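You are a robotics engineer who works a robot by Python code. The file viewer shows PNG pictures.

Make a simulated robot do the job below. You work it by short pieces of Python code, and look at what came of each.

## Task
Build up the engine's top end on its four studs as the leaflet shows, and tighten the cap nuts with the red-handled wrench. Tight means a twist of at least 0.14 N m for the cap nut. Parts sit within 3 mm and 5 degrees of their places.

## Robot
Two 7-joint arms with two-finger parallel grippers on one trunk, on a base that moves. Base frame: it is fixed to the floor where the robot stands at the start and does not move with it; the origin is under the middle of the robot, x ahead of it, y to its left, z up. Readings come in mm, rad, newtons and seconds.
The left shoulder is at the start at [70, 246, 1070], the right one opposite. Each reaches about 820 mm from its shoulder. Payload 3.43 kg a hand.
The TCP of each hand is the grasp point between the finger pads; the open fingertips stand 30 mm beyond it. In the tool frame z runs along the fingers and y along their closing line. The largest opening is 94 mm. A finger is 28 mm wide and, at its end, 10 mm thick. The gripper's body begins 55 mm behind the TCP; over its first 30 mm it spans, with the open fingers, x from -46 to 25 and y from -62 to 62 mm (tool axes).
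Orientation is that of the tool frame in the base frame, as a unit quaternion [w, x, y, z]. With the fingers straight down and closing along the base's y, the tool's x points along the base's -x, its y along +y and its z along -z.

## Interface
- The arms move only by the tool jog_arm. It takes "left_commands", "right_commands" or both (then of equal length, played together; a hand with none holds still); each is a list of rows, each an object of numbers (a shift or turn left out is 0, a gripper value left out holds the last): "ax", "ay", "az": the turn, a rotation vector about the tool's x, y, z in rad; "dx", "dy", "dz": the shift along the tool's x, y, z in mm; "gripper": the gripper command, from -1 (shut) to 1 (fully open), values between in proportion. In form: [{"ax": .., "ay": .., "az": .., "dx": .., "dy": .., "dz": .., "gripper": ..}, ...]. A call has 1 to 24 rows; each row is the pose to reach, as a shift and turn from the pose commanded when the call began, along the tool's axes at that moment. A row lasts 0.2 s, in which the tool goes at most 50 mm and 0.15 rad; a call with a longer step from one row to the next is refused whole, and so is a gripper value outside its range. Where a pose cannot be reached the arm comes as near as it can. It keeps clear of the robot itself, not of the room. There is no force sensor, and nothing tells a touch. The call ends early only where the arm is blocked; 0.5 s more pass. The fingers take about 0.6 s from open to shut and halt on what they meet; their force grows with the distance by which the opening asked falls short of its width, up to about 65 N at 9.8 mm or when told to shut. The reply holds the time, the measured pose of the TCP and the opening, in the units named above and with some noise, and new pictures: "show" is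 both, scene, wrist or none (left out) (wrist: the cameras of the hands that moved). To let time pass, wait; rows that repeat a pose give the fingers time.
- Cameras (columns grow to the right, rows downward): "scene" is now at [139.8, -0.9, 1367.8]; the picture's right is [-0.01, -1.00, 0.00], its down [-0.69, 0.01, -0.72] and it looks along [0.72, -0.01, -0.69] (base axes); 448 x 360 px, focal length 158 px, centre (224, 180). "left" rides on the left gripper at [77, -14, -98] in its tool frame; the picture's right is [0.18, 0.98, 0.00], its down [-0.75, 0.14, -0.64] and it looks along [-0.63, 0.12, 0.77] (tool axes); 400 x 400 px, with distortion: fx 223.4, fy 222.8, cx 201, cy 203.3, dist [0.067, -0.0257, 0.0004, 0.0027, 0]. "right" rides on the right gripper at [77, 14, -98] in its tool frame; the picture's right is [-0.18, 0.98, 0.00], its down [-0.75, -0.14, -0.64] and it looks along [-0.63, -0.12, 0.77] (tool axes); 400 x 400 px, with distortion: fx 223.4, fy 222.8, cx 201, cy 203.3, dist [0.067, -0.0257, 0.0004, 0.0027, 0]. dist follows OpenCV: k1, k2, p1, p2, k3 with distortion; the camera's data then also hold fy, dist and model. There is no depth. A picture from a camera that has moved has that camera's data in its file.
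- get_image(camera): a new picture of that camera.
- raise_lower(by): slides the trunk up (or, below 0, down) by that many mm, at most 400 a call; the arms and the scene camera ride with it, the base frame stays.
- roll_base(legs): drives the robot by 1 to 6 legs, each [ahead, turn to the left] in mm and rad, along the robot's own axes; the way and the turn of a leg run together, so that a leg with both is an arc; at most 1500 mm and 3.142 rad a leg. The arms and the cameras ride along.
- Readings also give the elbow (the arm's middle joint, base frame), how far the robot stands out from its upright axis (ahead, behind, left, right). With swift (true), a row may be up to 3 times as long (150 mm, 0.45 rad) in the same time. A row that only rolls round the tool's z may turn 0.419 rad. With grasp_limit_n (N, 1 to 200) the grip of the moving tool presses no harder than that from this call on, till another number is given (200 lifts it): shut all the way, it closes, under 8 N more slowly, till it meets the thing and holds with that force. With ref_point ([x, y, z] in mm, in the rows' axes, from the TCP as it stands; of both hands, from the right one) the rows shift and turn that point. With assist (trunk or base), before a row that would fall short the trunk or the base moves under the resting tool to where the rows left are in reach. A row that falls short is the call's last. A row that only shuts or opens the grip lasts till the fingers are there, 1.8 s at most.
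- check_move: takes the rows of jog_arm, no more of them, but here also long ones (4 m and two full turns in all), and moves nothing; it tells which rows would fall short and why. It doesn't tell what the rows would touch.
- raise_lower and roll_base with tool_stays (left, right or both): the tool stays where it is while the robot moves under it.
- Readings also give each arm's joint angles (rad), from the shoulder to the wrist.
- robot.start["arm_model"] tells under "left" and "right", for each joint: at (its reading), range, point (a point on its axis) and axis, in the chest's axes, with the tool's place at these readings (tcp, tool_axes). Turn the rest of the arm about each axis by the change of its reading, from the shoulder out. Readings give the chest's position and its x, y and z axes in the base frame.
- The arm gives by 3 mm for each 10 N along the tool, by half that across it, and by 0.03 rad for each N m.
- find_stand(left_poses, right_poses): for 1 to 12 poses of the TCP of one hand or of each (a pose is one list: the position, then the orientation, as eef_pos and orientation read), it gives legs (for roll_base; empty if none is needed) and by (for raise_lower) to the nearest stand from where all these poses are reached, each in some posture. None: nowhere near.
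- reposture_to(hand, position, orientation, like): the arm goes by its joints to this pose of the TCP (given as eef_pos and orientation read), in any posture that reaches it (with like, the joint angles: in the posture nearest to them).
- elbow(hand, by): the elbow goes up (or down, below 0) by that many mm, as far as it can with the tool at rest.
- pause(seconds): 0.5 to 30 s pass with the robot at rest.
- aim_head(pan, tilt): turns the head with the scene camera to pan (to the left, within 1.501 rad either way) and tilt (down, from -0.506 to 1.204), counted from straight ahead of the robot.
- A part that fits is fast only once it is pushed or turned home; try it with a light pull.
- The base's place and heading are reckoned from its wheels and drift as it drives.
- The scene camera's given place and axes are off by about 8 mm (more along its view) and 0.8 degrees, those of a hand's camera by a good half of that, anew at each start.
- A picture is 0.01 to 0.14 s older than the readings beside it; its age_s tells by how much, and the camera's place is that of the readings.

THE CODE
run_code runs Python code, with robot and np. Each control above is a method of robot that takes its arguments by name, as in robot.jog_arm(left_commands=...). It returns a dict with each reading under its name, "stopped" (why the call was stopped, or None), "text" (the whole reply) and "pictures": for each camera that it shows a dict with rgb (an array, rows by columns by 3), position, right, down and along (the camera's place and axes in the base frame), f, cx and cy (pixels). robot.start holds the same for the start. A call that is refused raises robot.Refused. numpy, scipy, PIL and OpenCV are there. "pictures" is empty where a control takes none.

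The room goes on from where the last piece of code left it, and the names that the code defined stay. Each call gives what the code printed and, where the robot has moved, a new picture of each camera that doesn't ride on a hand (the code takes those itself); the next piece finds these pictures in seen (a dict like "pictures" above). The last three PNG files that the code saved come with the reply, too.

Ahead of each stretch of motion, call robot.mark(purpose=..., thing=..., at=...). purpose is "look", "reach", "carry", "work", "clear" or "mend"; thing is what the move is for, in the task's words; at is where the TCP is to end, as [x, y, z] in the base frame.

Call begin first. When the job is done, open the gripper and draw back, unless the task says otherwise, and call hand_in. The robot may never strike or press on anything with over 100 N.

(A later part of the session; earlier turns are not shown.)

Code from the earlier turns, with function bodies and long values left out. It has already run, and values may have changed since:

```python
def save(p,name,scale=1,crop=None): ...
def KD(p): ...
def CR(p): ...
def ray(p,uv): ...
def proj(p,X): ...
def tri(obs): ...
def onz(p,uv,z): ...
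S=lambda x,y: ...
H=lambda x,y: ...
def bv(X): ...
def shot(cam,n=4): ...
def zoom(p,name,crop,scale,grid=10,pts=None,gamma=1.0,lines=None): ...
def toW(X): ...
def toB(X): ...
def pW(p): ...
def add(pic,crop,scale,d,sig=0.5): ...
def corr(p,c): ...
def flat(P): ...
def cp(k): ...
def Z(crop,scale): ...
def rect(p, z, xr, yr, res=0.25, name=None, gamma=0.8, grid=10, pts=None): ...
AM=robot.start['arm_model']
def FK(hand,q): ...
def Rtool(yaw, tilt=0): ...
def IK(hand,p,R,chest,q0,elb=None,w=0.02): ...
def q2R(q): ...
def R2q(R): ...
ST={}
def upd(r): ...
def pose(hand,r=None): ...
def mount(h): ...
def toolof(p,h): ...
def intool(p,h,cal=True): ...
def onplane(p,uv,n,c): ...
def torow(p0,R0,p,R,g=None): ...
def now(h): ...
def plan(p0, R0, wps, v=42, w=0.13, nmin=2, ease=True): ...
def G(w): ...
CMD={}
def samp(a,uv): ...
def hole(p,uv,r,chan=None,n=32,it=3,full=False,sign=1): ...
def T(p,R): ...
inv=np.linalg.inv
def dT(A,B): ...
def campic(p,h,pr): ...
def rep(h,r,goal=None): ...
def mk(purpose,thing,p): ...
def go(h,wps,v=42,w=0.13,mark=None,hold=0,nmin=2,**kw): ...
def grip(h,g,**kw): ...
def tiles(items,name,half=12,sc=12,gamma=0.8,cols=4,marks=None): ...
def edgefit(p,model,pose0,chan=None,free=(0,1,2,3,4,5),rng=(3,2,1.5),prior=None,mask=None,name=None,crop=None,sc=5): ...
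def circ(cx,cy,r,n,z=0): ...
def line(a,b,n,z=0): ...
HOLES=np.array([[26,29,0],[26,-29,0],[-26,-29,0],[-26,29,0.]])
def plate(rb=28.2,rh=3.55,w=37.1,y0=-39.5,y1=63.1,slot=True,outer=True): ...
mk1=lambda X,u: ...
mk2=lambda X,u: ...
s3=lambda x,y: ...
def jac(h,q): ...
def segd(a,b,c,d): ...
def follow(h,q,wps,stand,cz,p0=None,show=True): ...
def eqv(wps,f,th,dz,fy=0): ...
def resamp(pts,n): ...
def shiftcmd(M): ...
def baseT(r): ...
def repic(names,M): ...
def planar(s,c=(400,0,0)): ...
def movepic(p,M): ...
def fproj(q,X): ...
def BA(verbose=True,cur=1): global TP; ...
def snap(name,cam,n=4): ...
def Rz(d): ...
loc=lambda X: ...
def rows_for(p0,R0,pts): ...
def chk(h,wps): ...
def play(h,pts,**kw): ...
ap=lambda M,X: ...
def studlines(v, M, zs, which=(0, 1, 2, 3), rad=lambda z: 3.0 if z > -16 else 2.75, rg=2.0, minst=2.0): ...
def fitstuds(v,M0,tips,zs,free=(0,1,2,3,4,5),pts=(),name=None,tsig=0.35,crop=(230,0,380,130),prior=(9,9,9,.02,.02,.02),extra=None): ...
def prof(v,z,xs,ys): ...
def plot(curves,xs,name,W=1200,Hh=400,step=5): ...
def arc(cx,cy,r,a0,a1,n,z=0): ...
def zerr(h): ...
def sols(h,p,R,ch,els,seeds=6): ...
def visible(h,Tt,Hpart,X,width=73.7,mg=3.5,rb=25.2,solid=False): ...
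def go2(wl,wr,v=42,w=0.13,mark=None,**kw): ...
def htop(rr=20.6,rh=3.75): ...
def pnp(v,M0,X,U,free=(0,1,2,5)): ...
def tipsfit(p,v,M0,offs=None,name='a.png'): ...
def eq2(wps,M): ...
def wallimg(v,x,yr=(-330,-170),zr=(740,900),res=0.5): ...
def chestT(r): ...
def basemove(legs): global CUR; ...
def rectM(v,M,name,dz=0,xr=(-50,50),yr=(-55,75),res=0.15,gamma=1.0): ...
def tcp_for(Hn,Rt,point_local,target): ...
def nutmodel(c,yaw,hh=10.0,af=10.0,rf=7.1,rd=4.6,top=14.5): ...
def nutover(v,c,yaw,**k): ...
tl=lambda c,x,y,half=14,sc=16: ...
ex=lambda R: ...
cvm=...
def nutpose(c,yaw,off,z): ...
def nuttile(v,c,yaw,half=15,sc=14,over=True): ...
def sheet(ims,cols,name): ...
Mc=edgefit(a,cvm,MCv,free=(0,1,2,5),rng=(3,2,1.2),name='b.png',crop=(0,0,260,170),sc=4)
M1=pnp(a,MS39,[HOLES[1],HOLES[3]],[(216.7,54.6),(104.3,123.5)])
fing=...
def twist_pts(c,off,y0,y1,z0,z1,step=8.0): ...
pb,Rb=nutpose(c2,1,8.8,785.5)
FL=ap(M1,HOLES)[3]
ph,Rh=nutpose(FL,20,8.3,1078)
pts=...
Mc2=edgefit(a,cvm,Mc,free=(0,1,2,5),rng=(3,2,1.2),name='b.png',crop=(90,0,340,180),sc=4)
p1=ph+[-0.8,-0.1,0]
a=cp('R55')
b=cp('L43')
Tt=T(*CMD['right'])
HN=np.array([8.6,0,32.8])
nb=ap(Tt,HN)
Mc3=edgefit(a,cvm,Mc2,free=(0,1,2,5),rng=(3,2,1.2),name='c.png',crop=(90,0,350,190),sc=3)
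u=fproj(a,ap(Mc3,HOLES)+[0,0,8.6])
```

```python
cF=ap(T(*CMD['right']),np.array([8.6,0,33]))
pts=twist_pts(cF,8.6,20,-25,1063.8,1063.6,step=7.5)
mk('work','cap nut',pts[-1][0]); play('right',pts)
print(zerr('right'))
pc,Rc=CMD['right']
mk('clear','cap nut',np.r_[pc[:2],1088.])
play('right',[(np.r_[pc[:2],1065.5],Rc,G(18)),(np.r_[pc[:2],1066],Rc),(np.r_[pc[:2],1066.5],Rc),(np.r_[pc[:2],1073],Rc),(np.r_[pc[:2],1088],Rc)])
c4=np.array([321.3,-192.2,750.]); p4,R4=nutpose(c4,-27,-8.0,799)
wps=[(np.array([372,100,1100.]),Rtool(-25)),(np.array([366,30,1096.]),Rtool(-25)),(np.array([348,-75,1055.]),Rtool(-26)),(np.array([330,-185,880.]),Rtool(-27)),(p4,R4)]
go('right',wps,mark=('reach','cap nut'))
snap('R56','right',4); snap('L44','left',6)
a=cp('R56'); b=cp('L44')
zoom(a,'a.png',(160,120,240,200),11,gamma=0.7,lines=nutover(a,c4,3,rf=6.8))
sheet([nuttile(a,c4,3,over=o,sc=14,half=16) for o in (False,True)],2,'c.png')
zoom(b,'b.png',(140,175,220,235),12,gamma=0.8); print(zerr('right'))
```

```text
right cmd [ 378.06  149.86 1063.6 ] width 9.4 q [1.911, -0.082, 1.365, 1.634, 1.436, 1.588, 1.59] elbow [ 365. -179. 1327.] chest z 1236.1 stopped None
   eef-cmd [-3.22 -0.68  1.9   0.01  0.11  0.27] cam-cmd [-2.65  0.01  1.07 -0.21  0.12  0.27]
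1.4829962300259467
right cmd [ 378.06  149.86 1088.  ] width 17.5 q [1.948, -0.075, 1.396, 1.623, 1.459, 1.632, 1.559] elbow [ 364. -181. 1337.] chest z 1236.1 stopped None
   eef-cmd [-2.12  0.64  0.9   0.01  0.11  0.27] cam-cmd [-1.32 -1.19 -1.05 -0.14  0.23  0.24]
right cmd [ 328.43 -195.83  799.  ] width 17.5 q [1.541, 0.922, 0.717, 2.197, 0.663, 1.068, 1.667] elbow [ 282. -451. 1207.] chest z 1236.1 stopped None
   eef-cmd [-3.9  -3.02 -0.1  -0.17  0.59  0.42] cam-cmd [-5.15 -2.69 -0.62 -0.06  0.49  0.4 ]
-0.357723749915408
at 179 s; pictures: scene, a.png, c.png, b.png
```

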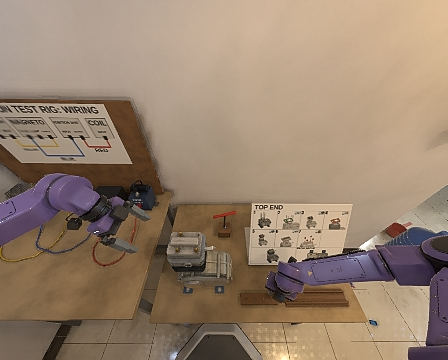

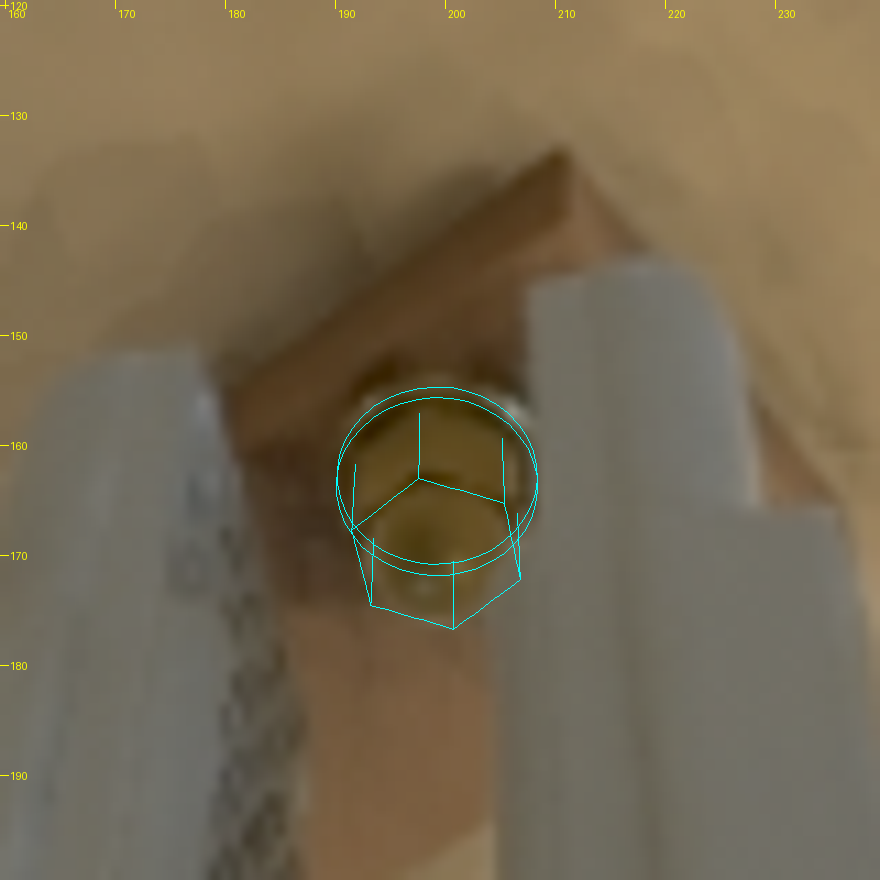

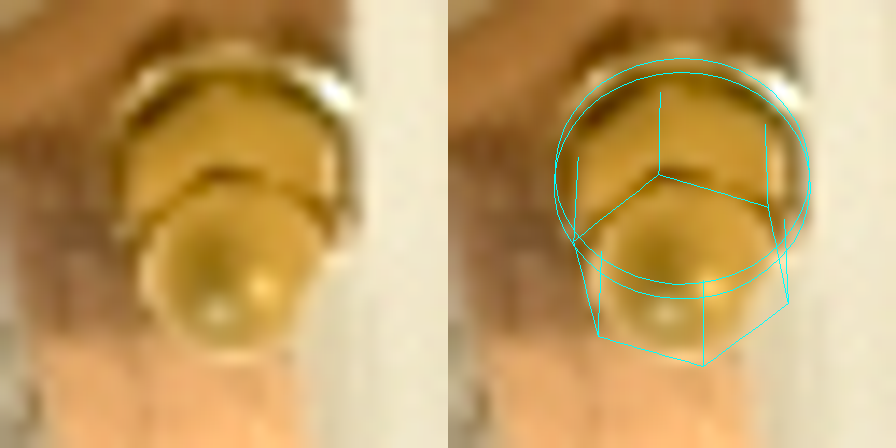

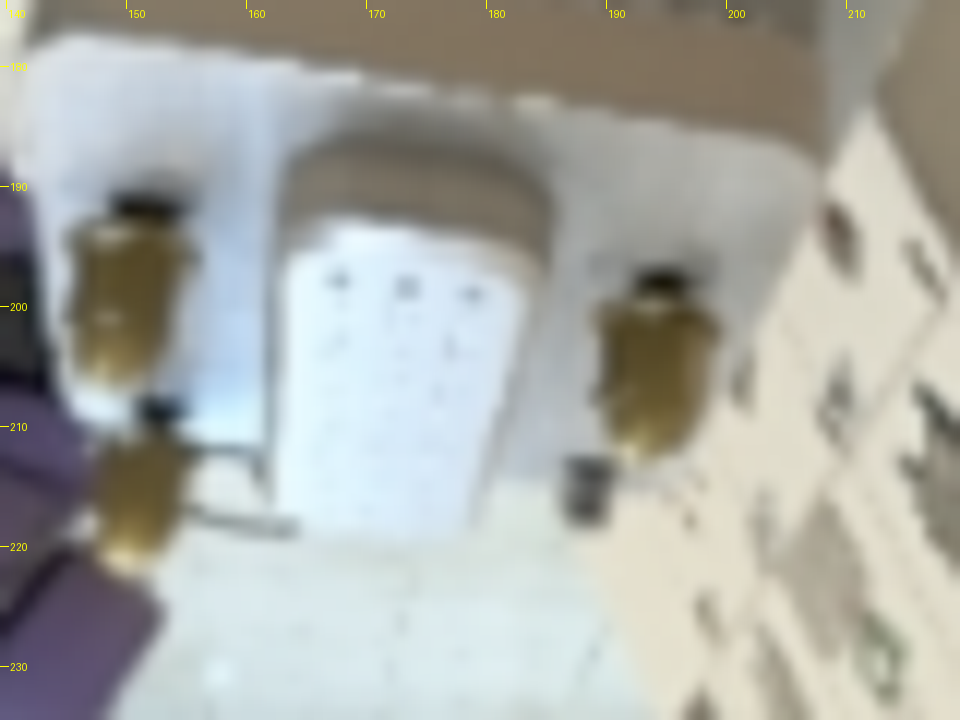

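```python
c4=c4+1.3*R4[:,0]+0.2*R4[:,1]; pa,Ra=nutpose(c4,-28,-8.0,795); pb,Rb=nutpose(c4,-28,-8.0,785.3)
go('right',[(pa,Ra),(pb,Rb)],v=10,mark=('reach','cap nut'))
snap('R57','right',4); a=cp('R57')
sheet([nuttile(a,c4,2,over=o,sc=14,half=16) for o in (False,True)],2,'c.png'); print(zerr('right'))
```

```text
right cmd [ 329.43 -196.72  785.3 ] width 17.5 q [1.497, 0.901, 0.728, 2.157, 0.653, 1.045, 1.696] elbow [ 284. -446. 1200.] chest z 1236.1 stopped None
   eef-cmd [-3.22 -2.61  0.9  -0.06  0.47  0.34] cam-cmd [-4.65 -2.8   0.78 -0.08  0.5   0.36]
0.8381016903753107
at 180 s; pictures: scene, c.png
```

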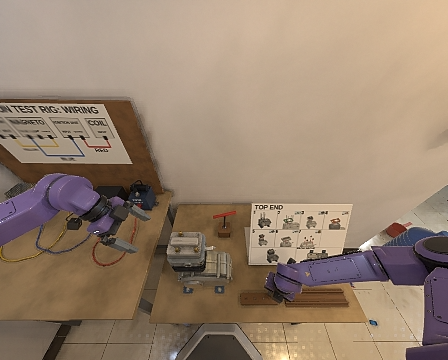

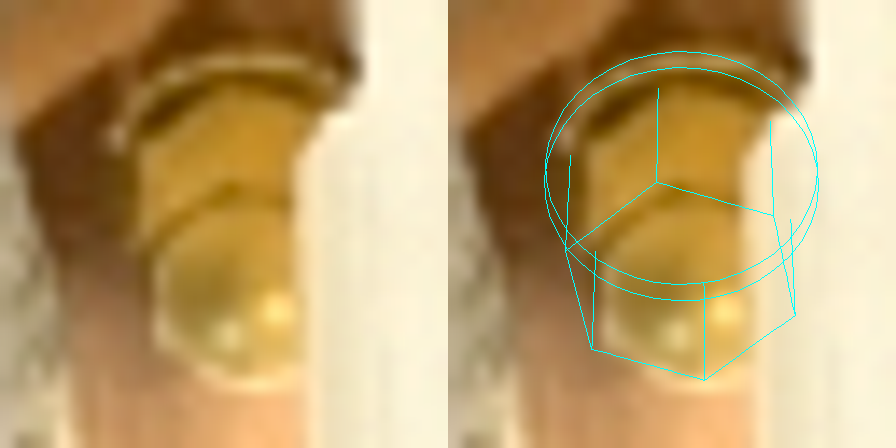

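```python
mk('reach','cap nut',pb)
grip('right',-1,grasp_limit_n=12)
assert 8.8<ST['right_width']<9.8
BR=ap(M1,HOLES)[1]
ph,Rh=nutpose(BR,20,-7.5,1077)
mk('carry','cap nut',ph)
pts=plan(*CMD['right'],[(pb+[0,0,10],Rb)],v=10,nmin=2)
pts+=plan(pb+[0,0,10],Rb,[(pb+[0,0,30],Rb),(np.array([338,-178,880.]),Rtool(-21)),(np.array([395,-55,1070.]),Rtool(4)),(np.array([438,62,1096.]),Rtool(18)),(ph,Rh)],v=42)
play('right',pts)
snap('R58','right',4); snap('L45','left',4); a=cp('R58'); b=cp('L45')
Tt=T(*CMD['right']); HN=np.array([-7.3,0,34.0]); nb=ap(Tt,HN); print(nb,zerr('right'))
Mc4=edgefit(a,cvm,Mc2,free=(0,1,2,5),rng=(3,2,1.2),name='c.png',crop=(40,90,260,240),sc=4)
u=fproj(a,ap(Mc4,HOLES)+[0,0,8.6]); print(u, ap(Mc4,HOLES)[1])
zoom(a,'a.png',(175,140,225,200),15,gamma=0.6,pts=u,lines=nutover(a,nb,50,rf=6.8))
fing2=[np.array([[-14,14.6,10],[-14,14.6,26],[-14,11.3,29.4],[-14,4.6,29.4],[-14,4.6,10]])*[1,s,1] for s in(1,-1)]+[np.array([[14,-14.6,10],[14,-14.6,26],[14,-11.3,29.4],[-14,-11.3,29.4]])]
zoom(b,'b.png',(170,200,220,240),18,gamma=0.8,lines=[fproj(b,ap(Tt,f)) for f in fing2]+nutover(b,nb,50,rf=6.8)[:2])
```

```text
right cmd [ 329.43 -196.72  785.3 ] width 9.2 q [1.497, 0.901, 0.728, 2.155, 0.651, 1.045, 1.698] elbow [ 289. -445. 1200.] chest z 1236.1 stopped None
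   eef-cmd [-2.98 -2.34  0.6  -0.06  0.47  0.44] cam-cmd [-4.48 -2.55  0.56 -0.07  0.49  0.36]
right cmd [ 444.96   90.38 1077.  ] width 9.2 q [1.976, 0.08, 1.271, 1.627, 1.517, 1.56, 0.606] elbow [ 367. -226. 1342.] chest z 1236.1 stopped None
   eef-cmd [-3.41 -0.96 -0.5  -0.18  0.18  0.17] cam-cmd [-3.2  -0.99 -3.18 -0.29  0.11  0.18]
[ 438.1    87.88 1043.  ] -1.8394110526510303
edgefit n [54] med res px 0.18 pos [ 411.45  117.38 1025.81] rot [ 0.    0.   -0.43]
[[115.81 155.66]
 [198.44 167.54]
 [189.21 218.63]
 [120.76 210.86]] [ 437.23   88.18 1025.81]
at 185 s; pictures: scene, c.png, a.png, b.png
```

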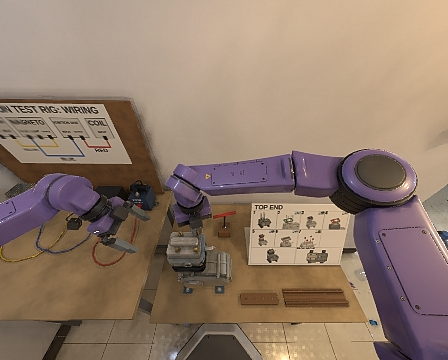

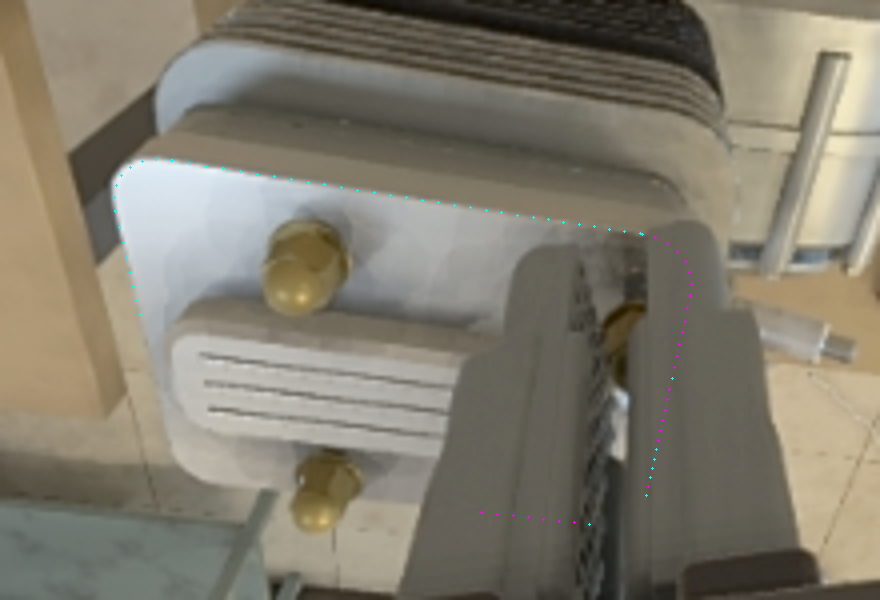

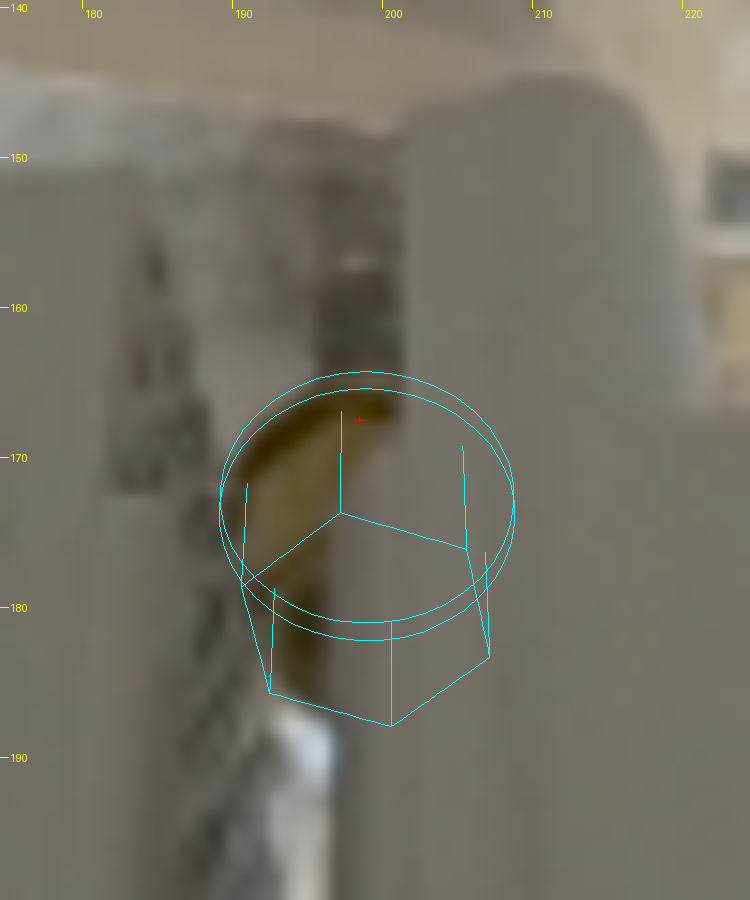

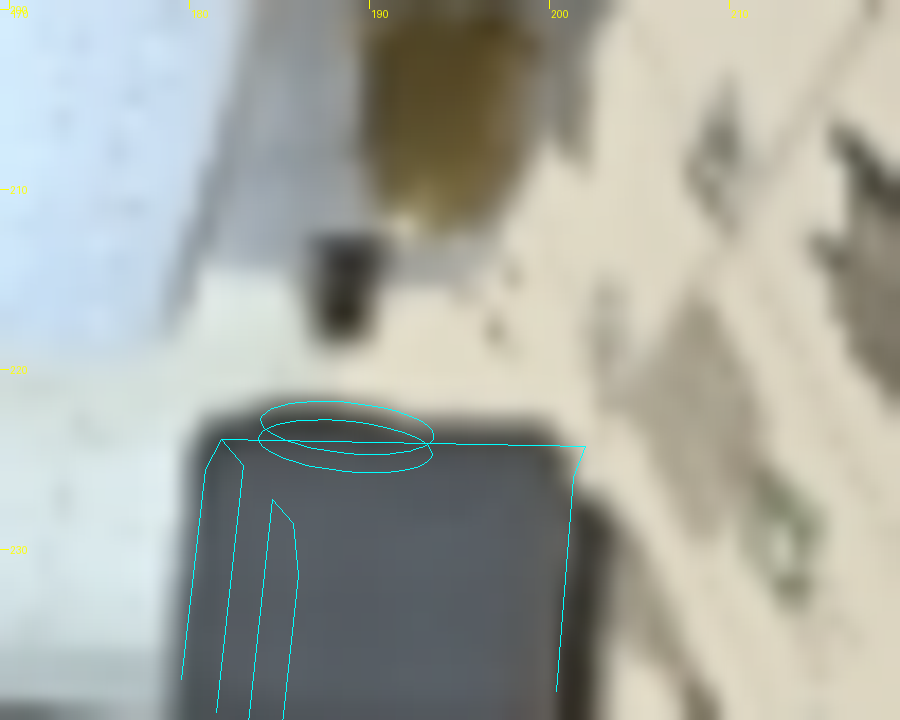

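```python
M0=Mc4.copy(); M0[2,3]=1027.0
Mc5=edgefit(a,cvm,M0,free=(0,1),rng=(2,1.2),mask=lambda X,u:(u[:,0]<200)&(u[:,1]<200))
print(ap(Mc5,HOLES)[1], ap(inv(Tt),ap(Mc5,HOLES)[1]+[0,0,8.6]))
print(fproj(a,ap(Mc5,HOLES)[1]+np.array([[0,3,3],[0,0,3],[0,-3,3.]])))
```

```text
edgefit n [45] med res px 0.13 pos [ 412.05  116.78 1027.  ] rot [ 0.    0.   -0.43]
[ 437.83   87.58 1027.  ] [-7.66  0.19 41.4 ]
[[195.37 163.33]
 [199.39 163.87]
 [203.39 164.41]]
at 185 s; pictures: none, as the robot has not moved
```

```python
p1=ph+[-0.3,-0.2,0]
go('right',[(np.r_[p1[:2],1071.0],Rh),(np.r_[p1[:2],1064.5],Rh)],v=4,mark=('carry','cap nut'))
snap('R59','right',4); snap('L46','left',4); a=cp('R59'); b=cp('L46')
Tt=T(*CMD['right']); nb=ap(Tt,HN); print(nb,zerr('right'))
Mc6=edgefit(a,cvm,Mc5,free=(0,1,2),rng=(3,2,1.2),mask=lambda X,u:(u[:,0]<200)&(u[:,1]<210))
print(ap(inv(Tt),ap(Mc6,HOLES)[1]+[0,0,8.6]))
tiles([(a,(194,174)),(cp('R58'),(194,174))],'a.png',half=16,sc=13,cols=2,gamma=0.6)
zoom(b,'b.png',(170,195,220,235),18,gamma=0.8,lines=[fproj(b,ap(Tt,f)) for f in fing2]+nutover(b,nb,50,rf=6.8)[:2])
```

```text
right cmd [ 444.66   90.18 1064.5 ] width 9.2 q [1.957, 0.08, 1.26, 1.632, 1.504, 1.539, 0.62] elbow [ 369. -227. 1337.] chest z 1236.2 stopped None
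   eef-cmd [-2.41 -0.27  1.4  -0.14  0.07  0.17] cam-cmd [-1.99 -1.7   0.73 -0.11  0.08  0.18]
[ 437.8    87.68 1030.5 ] 1.0637255044046015
edgefit n [63] med res px 0.21 pos [ 402.36  126.56 1007.25] rot [ 0.    0.   -0.43]
[-13.06 -12.4   48.65]
at 186 s; pictures: scene, a.png, b.png
```

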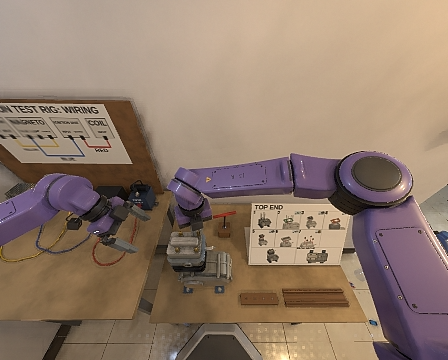

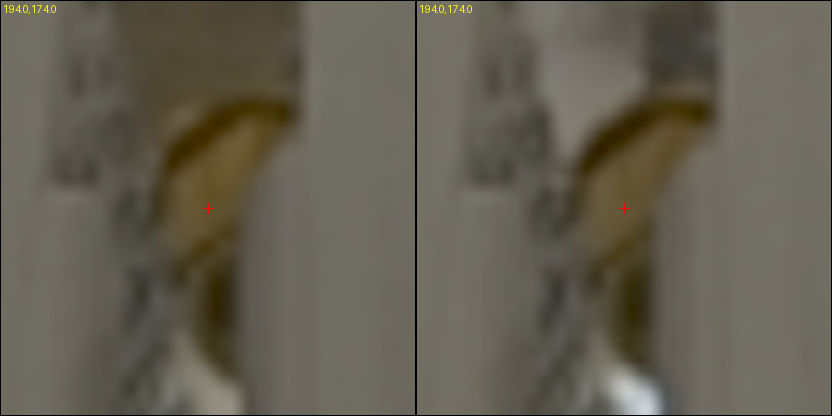

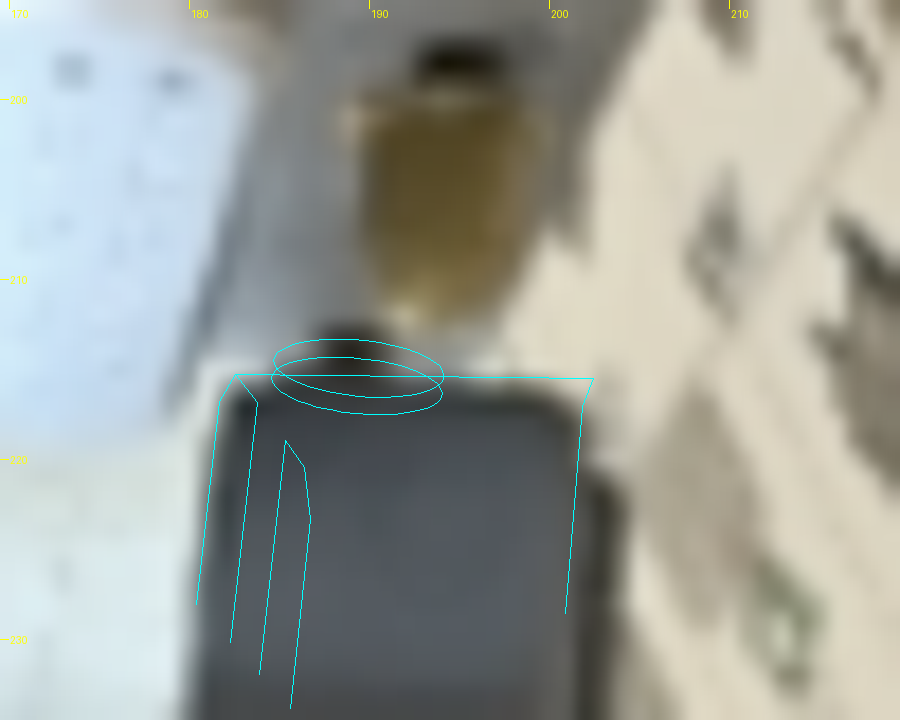

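```python
cF=ap(T(*CMD['right']),np.array([-7.4,0,33]))
pts=twist_pts(cF,-7.4,20,-25,1064.5,1064.0,step=7.5)
mk('work','cap nut',pts[-1][0]); play('right',pts)
print(zerr('right'))
pc,Rc=CMD['right']
pw=np.array([598.5,-3.5,962.]); Rw=Rtool(105)
wpsW=[(np.r_[pc[:2],1090.],Rc),(np.array([500,62,1096.]),Rtool(15)),(np.array([575,15,1050.]),Rtool(75)),(pw,Rw)]
chk('right',wpsW+[(pw-[0,0,45],Rw),(pw+[0,0,40],Rw),(np.array([500,60,1230.]),Rtool(160)),(np.array([386,146,1210.]),Rtool(200)),(np.array([386,146,1190.]),Rtool(100)),(np.array([386,146,1190.]),Rtool(0)),(np.array([386,146,1190.]),Rtool(-100))])
print(cp('L46')['position'])
```

```text
right cmd [ 444.42   84.52 1064.  ] width 9.2 q [1.943, 0.105, 1.272, 1.649, 1.478, 1.553, 1.401] elbow [ 369. -236. 1332.] chest z 1236.1 stopped None
   eef-cmd [-2.6  -1.14  2.1  -0.1   0.12  0.49] cam-cmd [-1.9   0.15  0.69 -0.14 -0.01  0.42]
1.3926235815638393
every row is in reach
[ 410.82  389.94 1135.2 ]
at 188 s; pictures: scene
```

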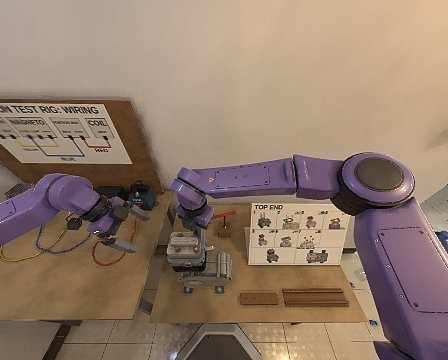

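```python
mk('clear','cap nut',np.r_[pc[:2],1088.])
play('right',[(np.r_[pc[:2],1065.7],Rc,G(18)),(np.r_[pc[:2],1066.2],Rc),(np.r_[pc[:2],1066.7],Rc),(np.r_[pc[:2],1073],Rc),(np.r_[pc[:2],1088],Rc)])
go('right',[(np.array([500,62,1096.]),Rtool(15),G(32)),(np.array([575,15,1050.]),Rtool(75)),(pw,Rw)],w=0.14,mark=('reach','red-handled wrench'))
snap('R60','right',4); snap('L47','left',6); snap('S4','scene',4)
a=cp('R60'); b=cp('L47')
Hd=np.array([[584.9,49.1,905],[613.1,-56.6,902]])
zoom(a,'a.png',(110,0,290,260),4,gamma=0.8,pts=fproj(a,np.r_[Hd,[[597.5,-3,790]]]))
zoom(b,'b.png',(130,120,330,250),5,gamma=0.8); print(zerr('right'))
```

```text
right cmd [ 444.42   84.52 1088.  ] width 17.5 q [1.977, 0.115, 1.295, 1.646, 1.497, 1.592, 1.374] elbow [ 363. -239. 1342.] chest z 1236.1 stopped None
   eef-cmd [-1.41 -1.34 -1.8  -0.1   0.12  0.49] cam-cmd [-1.76 -1.34 -1.81 -0.03  0.02  0.37]
right cmd [598.5  -3.5 962. ] width 31.8 q [1.7, 0.124, 1.094, 1.155, 1.478, 1.438, -1.314] elbow [ 382. -243. 1260.] chest z 1236.1 stopped None
   eef-cmd [-2.92 -2.18 -1.4  -0.1   0.06 -0.02] cam-cmd [-1.36 -1.48 -1.52 -0.14  0.05 -0.01]
-1.4599940957585886
at 194 s; pictures: scene, a.png, b.png
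```

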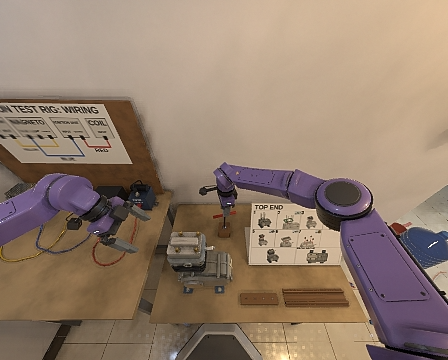

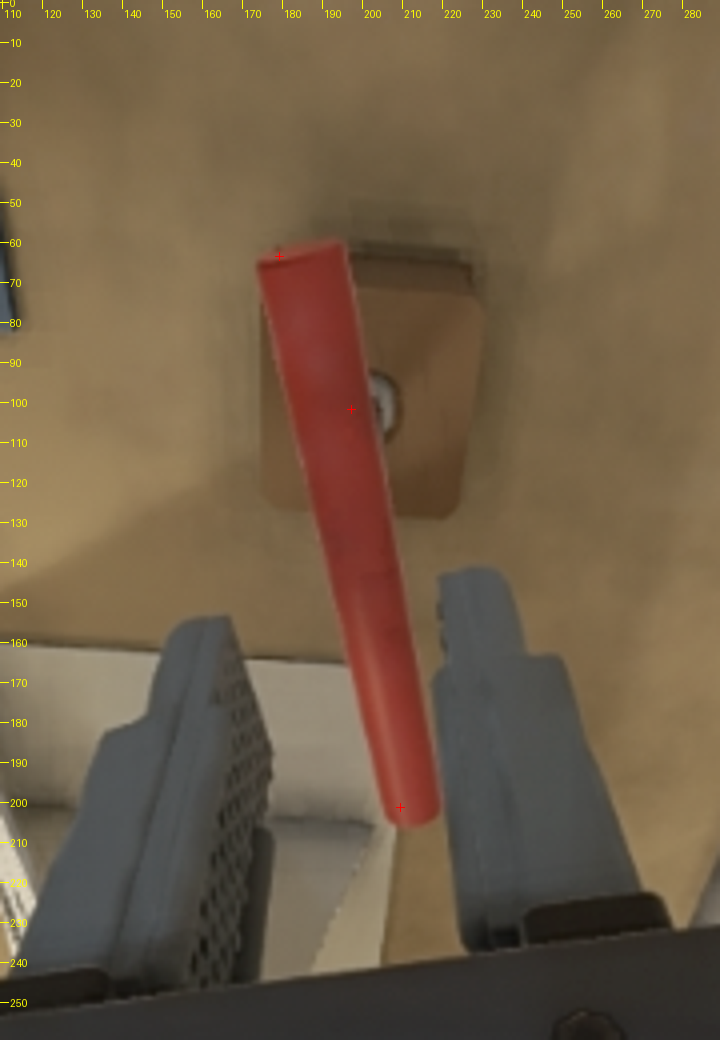

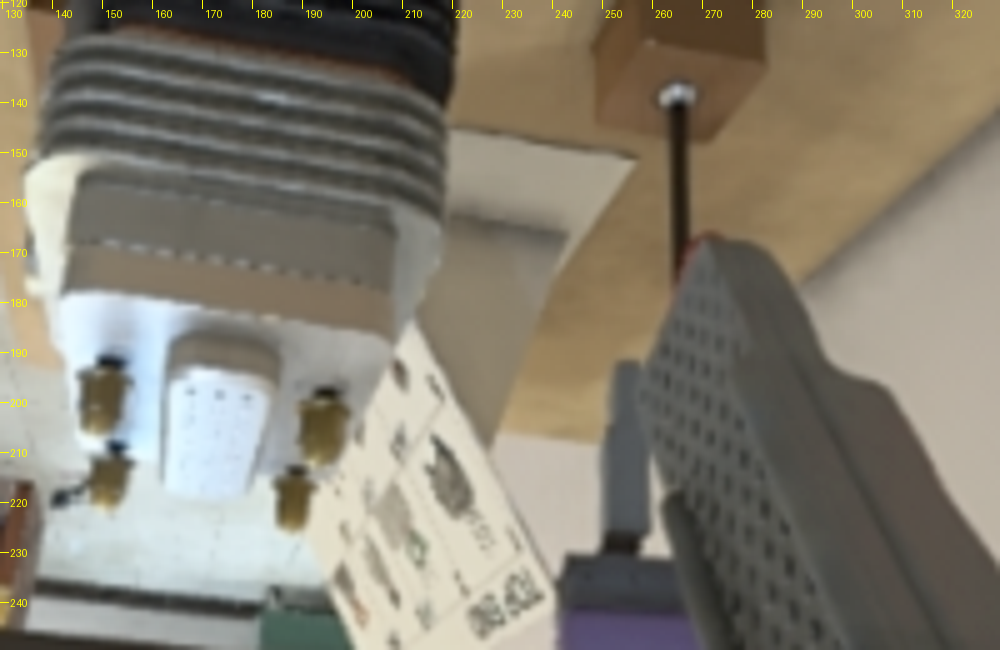

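```python
zoom(a,'a.png',(165,50,235,130),11,gamma=0.7)
zoom(a,'b.png',(180,160,240,220),13,gamma=0.7)
zoom(b,'c.png',(240,120,290,200),11,gamma=0.7)
```

```text
at 194 s; pictures: a.png, b.png, c.png
```

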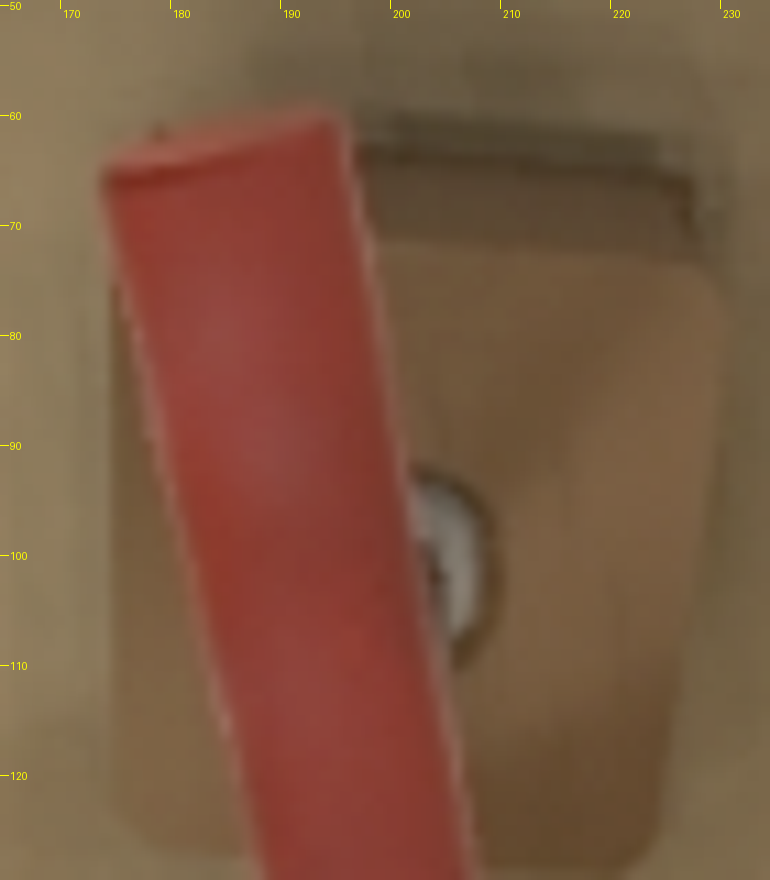

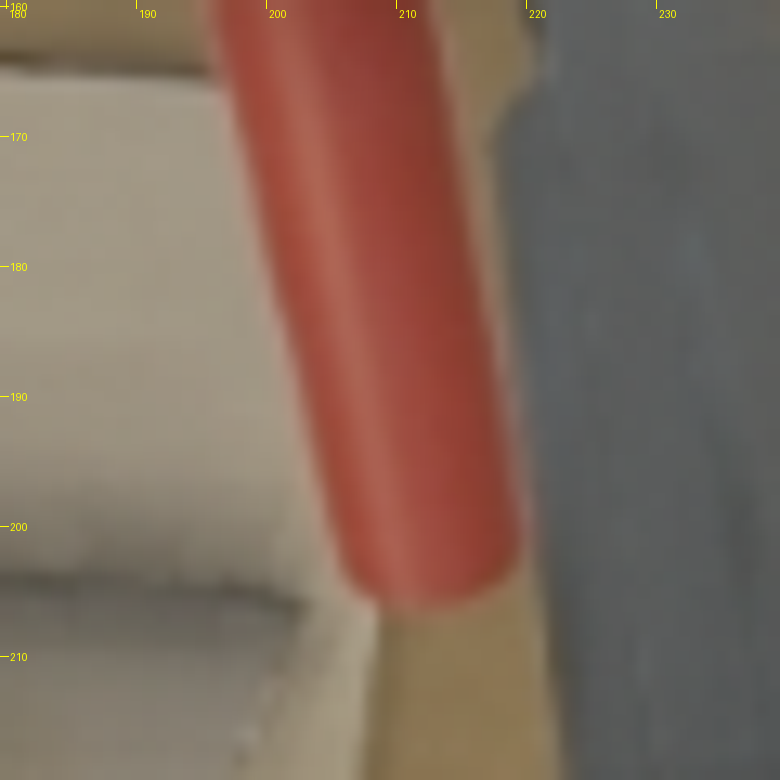

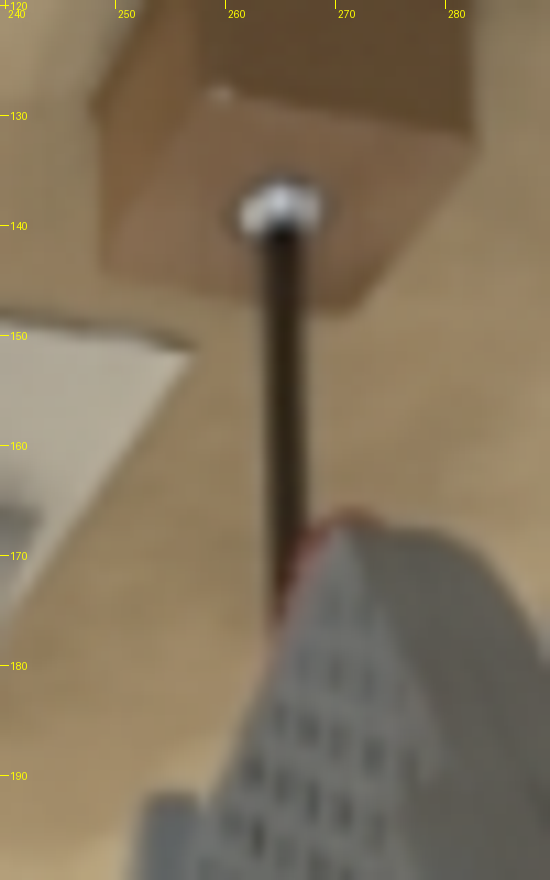

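```python
print(tri([(a,(201.0,101.0)),(b,(265.0,139.0))]))
for z in (898,903,908):
    n=onz(a,(184.6,62.5),z); f=onz(a,(212.7,202.3),z); c=(n+f)/2; d=n-f
    wn=np.linalg.norm(onz(a,(173.8,65.3),z)-onz(a,(195.6,60.0),z)); wf=np.linalg.norm(onz(a,(205.7,203),z)-onz(a,(219.8,201.3),z))
    print(z,n,f,'c',c,'len',np.linalg.norm(d).round(1),'dir',np.degrees(np.arctan2(d[1],d[0])).round(2),wn.round(1),wf.round(1), fproj(b,np.array([n,n-[0,0,7],c])).round(1).tolist())
for z in (783,790): print(onz(a,(201.0,101.0),z))
```

```text
(array([600.35,  -1.32, 794.57]), [array([-1.1,  0.7]), array([ 0.7, -0.2])])
898 [587.65  48.89 898.  ] [616.44 -60.88 898.  ] c [602.05  -6.   898.  ] len 113.5 dir 104.7 13.8 13.4 [[272.3, 165.7], [272.2, 162.5], [266.7, 180.2]]
903 [587.89  49.61 903.  ] [615.8  -56.79 903.  ] c [601.85  -3.59 903.  ] len 110.0 dir 104.7 13.3 13.0 [[272.7, 167.8], [272.6, 164.6], [267.2, 181.7]]
908 [588.14  50.33 908.  ] [615.16 -52.7  908.  ] c [601.65  -1.19 908.  ] len 106.5 dir 104.7 12.9 12.6 [[273.2, 169.9], [273.0, 166.7], [267.7, 183.3]]
[601.81  -3.71 783.  ]
[601.65  -1.8  790.  ]
at 194 s; pictures: none, as the robot has not moved
```

```python
Rw=Rtool(104.7); pg=np.array([601.8,-3.3,919.])
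go('right',[(pg+[0,0,25],Rw),(pg,Rw)],v=20,mark=('reach','red-handled wrench'))
snap('R61','right',4); snap('L48','left',4); a2=cp('R61'); b=cp('L48')
def wrmodel(c,yaw,L=110,r=6.5):
    R=Rz(yaw); t=np.linspace(0,2*np.pi,30)
    return [c+np.c_[np.full(30,s*L/2),r*np.cos(t),r*np.sin(t)]@R.T for s in(1,-1)]
c0=np.array([601.85,-3.6,903.])
zoom(a2,'a.png',(140,40,250,260),4,gamma=0.7,lines=[fproj(a2,x) for x in wrmodel(c0,104.7)],pts=fproj(a2,np.array([[601.75,-3.2,785]])))
zoom(a2,'b.png',(155,55,225,135),11,gamma=0.7,lines=[fproj(a2,x) for x in wrmodel(c0,104.7)],pts=fproj(a2,np.array([[601.75,-3.2,785]])))
print(zerr('right'))
```

```text
right cmd [601.8  -3.3 919. ] width 31.8 q [1.607, 0.087, 1.077, 1.075, 1.464, 1.379, -1.312] elbow [ 385. -231. 1231.] chest z 1236.1 stopped None
   eef-cmd [-3.36 -0.69 -1.5  -0.14  0.21  0.2 ] cam-cmd [-2.13 -1.12 -2.14 -0.05  0.11  0.19]
-1.8215525728900275
at 195 s; pictures: scene, a.png, b.png
```

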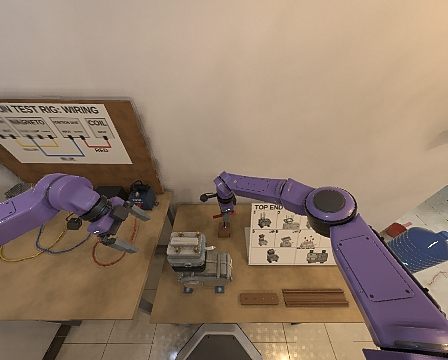

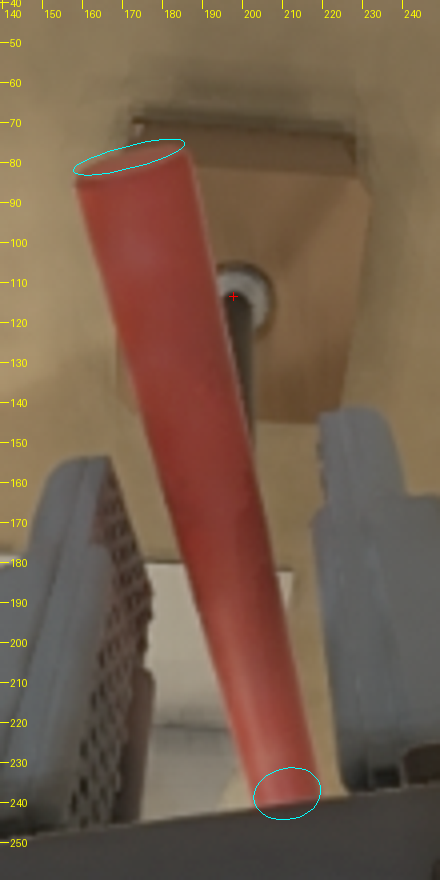

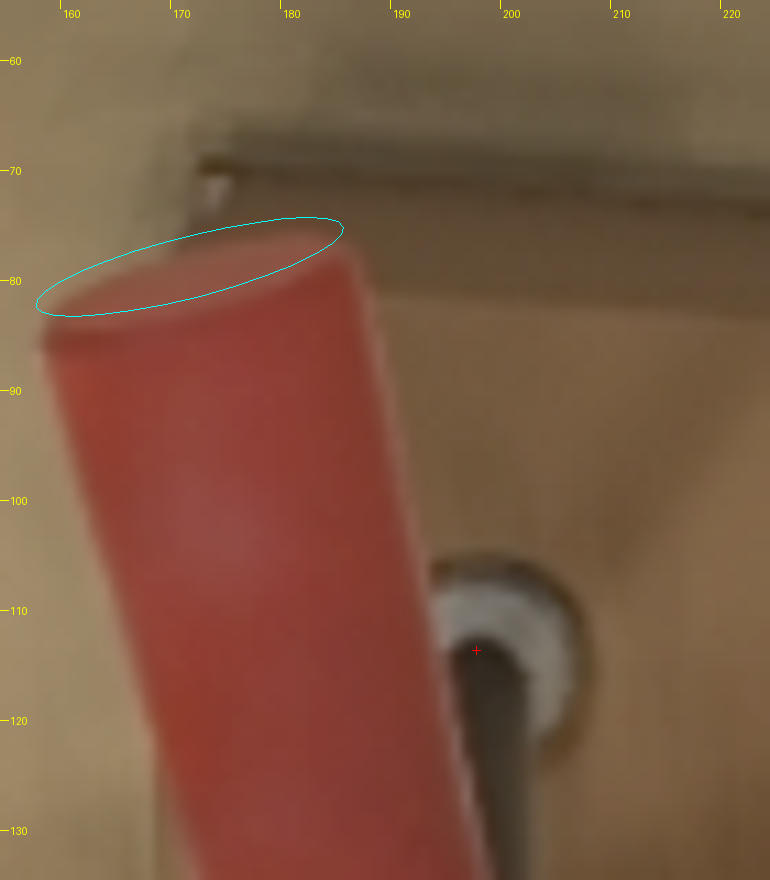

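```python
print(tri([(a,(184.7,62.4)),(a2,(172.8,80.3))]))
print(tri([(a,(201.0,101.0)),(a2,(198,115.8))]))
print(tri([(a2,(198,115.8)),(b,(265.0,139.0))]))
Tt=T(*CMD['right'])
for z in (903,905,907): print(z, ap(inv(Tt),onz(a2,(172.8,80.3),z)))
for z in (785,790,795): print(z, ap(inv(Tt),onz(a2,(198,115.8),z)), ap(inv(Tt),onz(a2,(198,114.6),z)))
zoom(b,'c.png',(235,120,295,210),10,gamma=0.7)
```

```text
(array([588.42,  49.97, 906.69]), [array([0.5, 0.5]), array([-0.7, -0.6])])
(array([601.33,   5.84, 818.09]), [array([0.3, 0.1]), array([-0.3, -0.1])])
(array([601.  ,  -3.34, 792.89]), [array([-1. ,  0.7]), array([ 0.5, -0.2])])
903 [53.98  0.27 16.  ]
905 [54.33  0.56 14.  ]
907 [54.68  0.84 12.  ]
785 [ -1.98  -0.29 134.  ] [ -0.83  -0.05 134.  ]
790 [ -0.35   0.08 129.  ] [  0.78   0.31 129.  ]
795 [  1.28   0.45 124.  ] [  2.38   0.67 124.  ]
at 195 s; pictures: c.png
```

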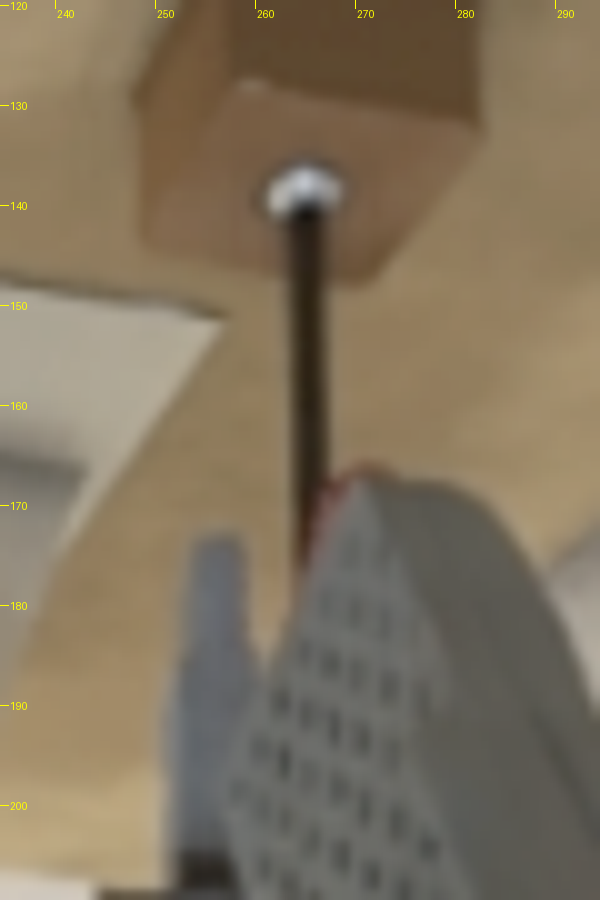

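```python
mk('reach','red-handled wrench',pg)
grip('right',-1,grasp_limit_n=20)
snap('R62','right',4); a3=cp('R62')
print(robot.start['arm_model']['right'] if False else [ (j['range']) for j in robot.start['arm_model']['right']['joints']] if 'joints' in robot.start['arm_model']['right'] else robot.start['arm_model']['right'].keys())
print(ST["right joints allow a turn about the tool's z of"])
zoom(a3,'b.png',(155,55,225,135),11,gamma=0.7)
```

```text
right cmd [601.8  -3.3 919. ] width 13.3 q [1.607, 0.086, 1.077, 1.072, 1.464, 1.381, -1.314] elbow [ 385. -231. 1232.] chest z 1236.1 stopped None
   eef-cmd [-3.02 -0.8  -1.   -0.14  0.21  0.2 ] cam-cmd [-1.8  -1.28 -1.61 -0.08  0.12  0.19]
dict_keys(['at', 'range', 'point', 'axis', 'slides', 'tcp', 'tool_axes'])
[4.363, -1.571]
at 196 s; pictures: scene, b.png
```

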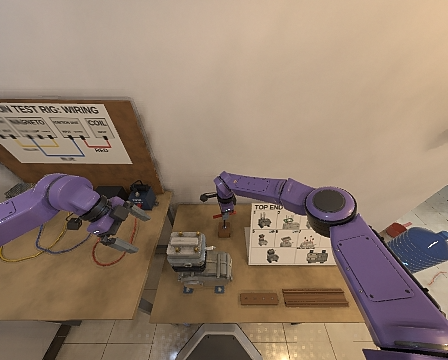

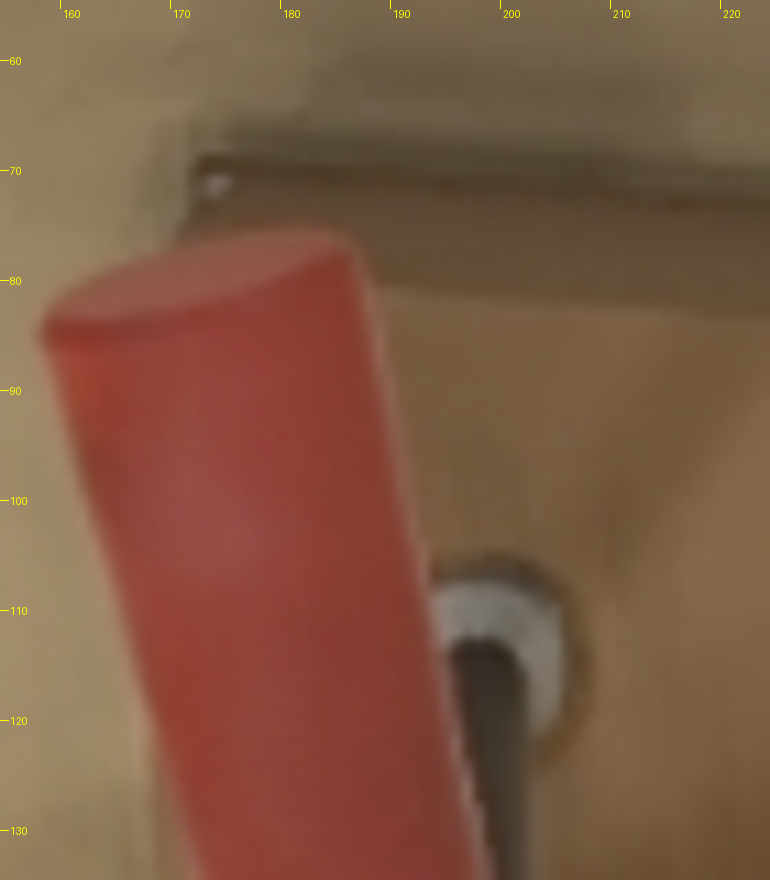

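```python
print(AM['right']['range'])
q=np.array(ST['right_joint angles']); print(ST['robot x, y, heading'], ST['chest position'])
stand=(27,17,np.radians(-0.6))
t,R,_=FK('right',q); print(Rz(-0.6)@t+[27,17,1236.1])
wps=[(pg+[0,0,80],Rw),(np.array([580,10,1150.]),Rtool(120)),(np.array([500,70,1240.]),Rtool(150)),(np.array([386,146,1235.]),Rtool(180)),(np.array([386,146,1190.]),Rtool(180)),(np.array([386,146,1190.]),Rtool(30)),(np.array([386,146,1190.]),Rtool(-100)),(np.array([438,88,1190.]),Rtool(-100)),(np.array([386,88,1190.]),Rtool(-100)),(np.array([438,146,1190.]),Rtool(-100))]
follow('right',q,wps,stand,1236.1)
chk('right',wps[:4])
```

```text
[[-1.15192, 2.96706], [-0.40143, 2.56563], [-2.56563, 2.56563], [0.03491, 2.51327], [-2.86234, 2.86234], [-2.86234, 2.86234], [-3.00197, 3.00197]]
[422.8, 300.7, -0.271] [424.0, 302.0, 1236.1]
[598.25  -5.47 917.78]
[602.  -3. 999.] err 0.0 q [ 1.76  0.12  1.11  1.14  1.5   1.51 -1.36] elb [ 382. -241. 1278.] {'leaftop': 216, 'leafside': 216, 'wrench': 283, 'studs': 272}
[ 580.   10. 1150.] err 0.0 q [ 2.04  0.13  1.18  1.18  1.57  1.78 -1.72] elb [ 359. -242. 1357.] {'leaftop': 355, 'leafside': 355, 'wrench': 434, 'studs': 363}
[ 500.   70. 1240.] err 0.0 q [ 2.22  0.05  1.3   1.26  1.63  1.93 -2.14] elb [ 330. -219. 1406.] {'leaftop': 453, 'leafside': 453, 'wrench': 532, 'studs': 405}
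[ 386.  146. 1235.] err 0.0 q [ 2.25 -0.07  1.47  1.42  1.67  1.88 -2.3 ] elb [ 319. -183. 1415.] {'leaftop': 487, 'leafside': 487, 'wrench': 561, 'studs': 389}
[ 386.  146. 1190.] err 0.0 q [ 2.18 -0.06  1.44  1.5   1.64  1.77 -2.21] elb [ 333. -185. 1397.] {'leaftop': 459, 'leafside': 459, 'wrench': 524, 'studs': 346}
[ 386.  146. 1190.] err 0.0 q [ 2.23 -0.07  1.4   1.5   1.72  1.72  0.41] elb [ 325. -183. 1408.] {'leaftop': 467, 'leafside': 467, 'wrench': 525, 'studs': 346}
[ 386.  146. 1190.] err 0.0 q [ 2.33 -0.09  1.31  1.5   1.88  1.63  2.65] elb [ 307. -177. 1427.] {'leaftop': 480, 'leafside': 480, 'wrench': 525, 'studs': 346}
[ 438.   88. 1190.] err 0.0 q [2.32 0.06 1.22 1.54 1.85 1.64 2.51] elb [ 315. -221. 1426.] {'leaftop': 449, 'leafside': 449, 'wrench': 499, 'studs': 346}
[ 386.   88. 1190.] err 0.0 q [2.36 0.1  1.28 1.71 1.87 1.6  2.66] elb [ 305. -233. 1437.] {'leaftop': 469, 'leafside': 469, 'wrench': 517, 'studs': 345}
[ 438.  146. 1190.] err 0.0 q [ 2.28 -0.14  1.24  1.32  1.86  1.69  2.49] elb [ 316. -165. 1413.] {'leaftop': 461, 'leafside': 461, 'wrench': 507, 'studs': 346}
every row is in reach
at 196 s; pictures: scene
```

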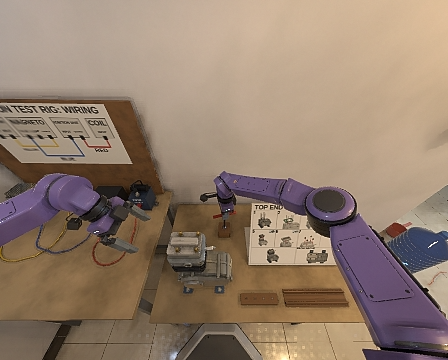

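```python
phv=np.array([386.0,146.2,1232.]); Rs0=Rtool(205)
mk('carry','red-handled wrench',phv)
pts=[(pg+[0,0,z],Rw) for z in (6,18,36,62)]
pts+=plan(pg+[0,0,62],Rw,[(pg+[0,0,100],Rtool(108)),(np.array([585,8,1160.]),Rtool(135)),(np.array([510,62,1245.]),Rtool(168)),(np.array([420,122,1246.]),Rtool(196)),(phv,Rs0)],v=36,w=0.12)
play('right',pts)
snap('R63','right',4); snap('L49','left',6); a=cp('R63'); b=cp('L49')
Tt=T(*CMD['right'])
ax=ap(Tt,np.array([[0,0,z] for z in (100,110,120,130,140,150,160,170,180)]))
zoom(a,'a.png',(150,70,240,160),10,gamma=0.7,pts=fproj(a,ax))
zoom(b,'b.png',(110,180,210,290),8,gamma=0.8,pts=fproj(b,ax)); print(zerr('right'))
```

```text
right cmd [ 386.   146.2 1232. ] width 13.2 q [2.243, -0.063, 1.473, 1.445, 1.665, 1.868, -2.724] elbow [ 322. -183. 1415.] chest z 1237.5 stopped None
   eef-cmd [-1.19  0.15 -1.5  -0.33  0.24  0.22] cam-cmd [-1.78  0.79 -1.95 -0.17  0.45  0.24]
-1.7246538580054676
at 201 s; pictures: scene, a.png, b.png
```

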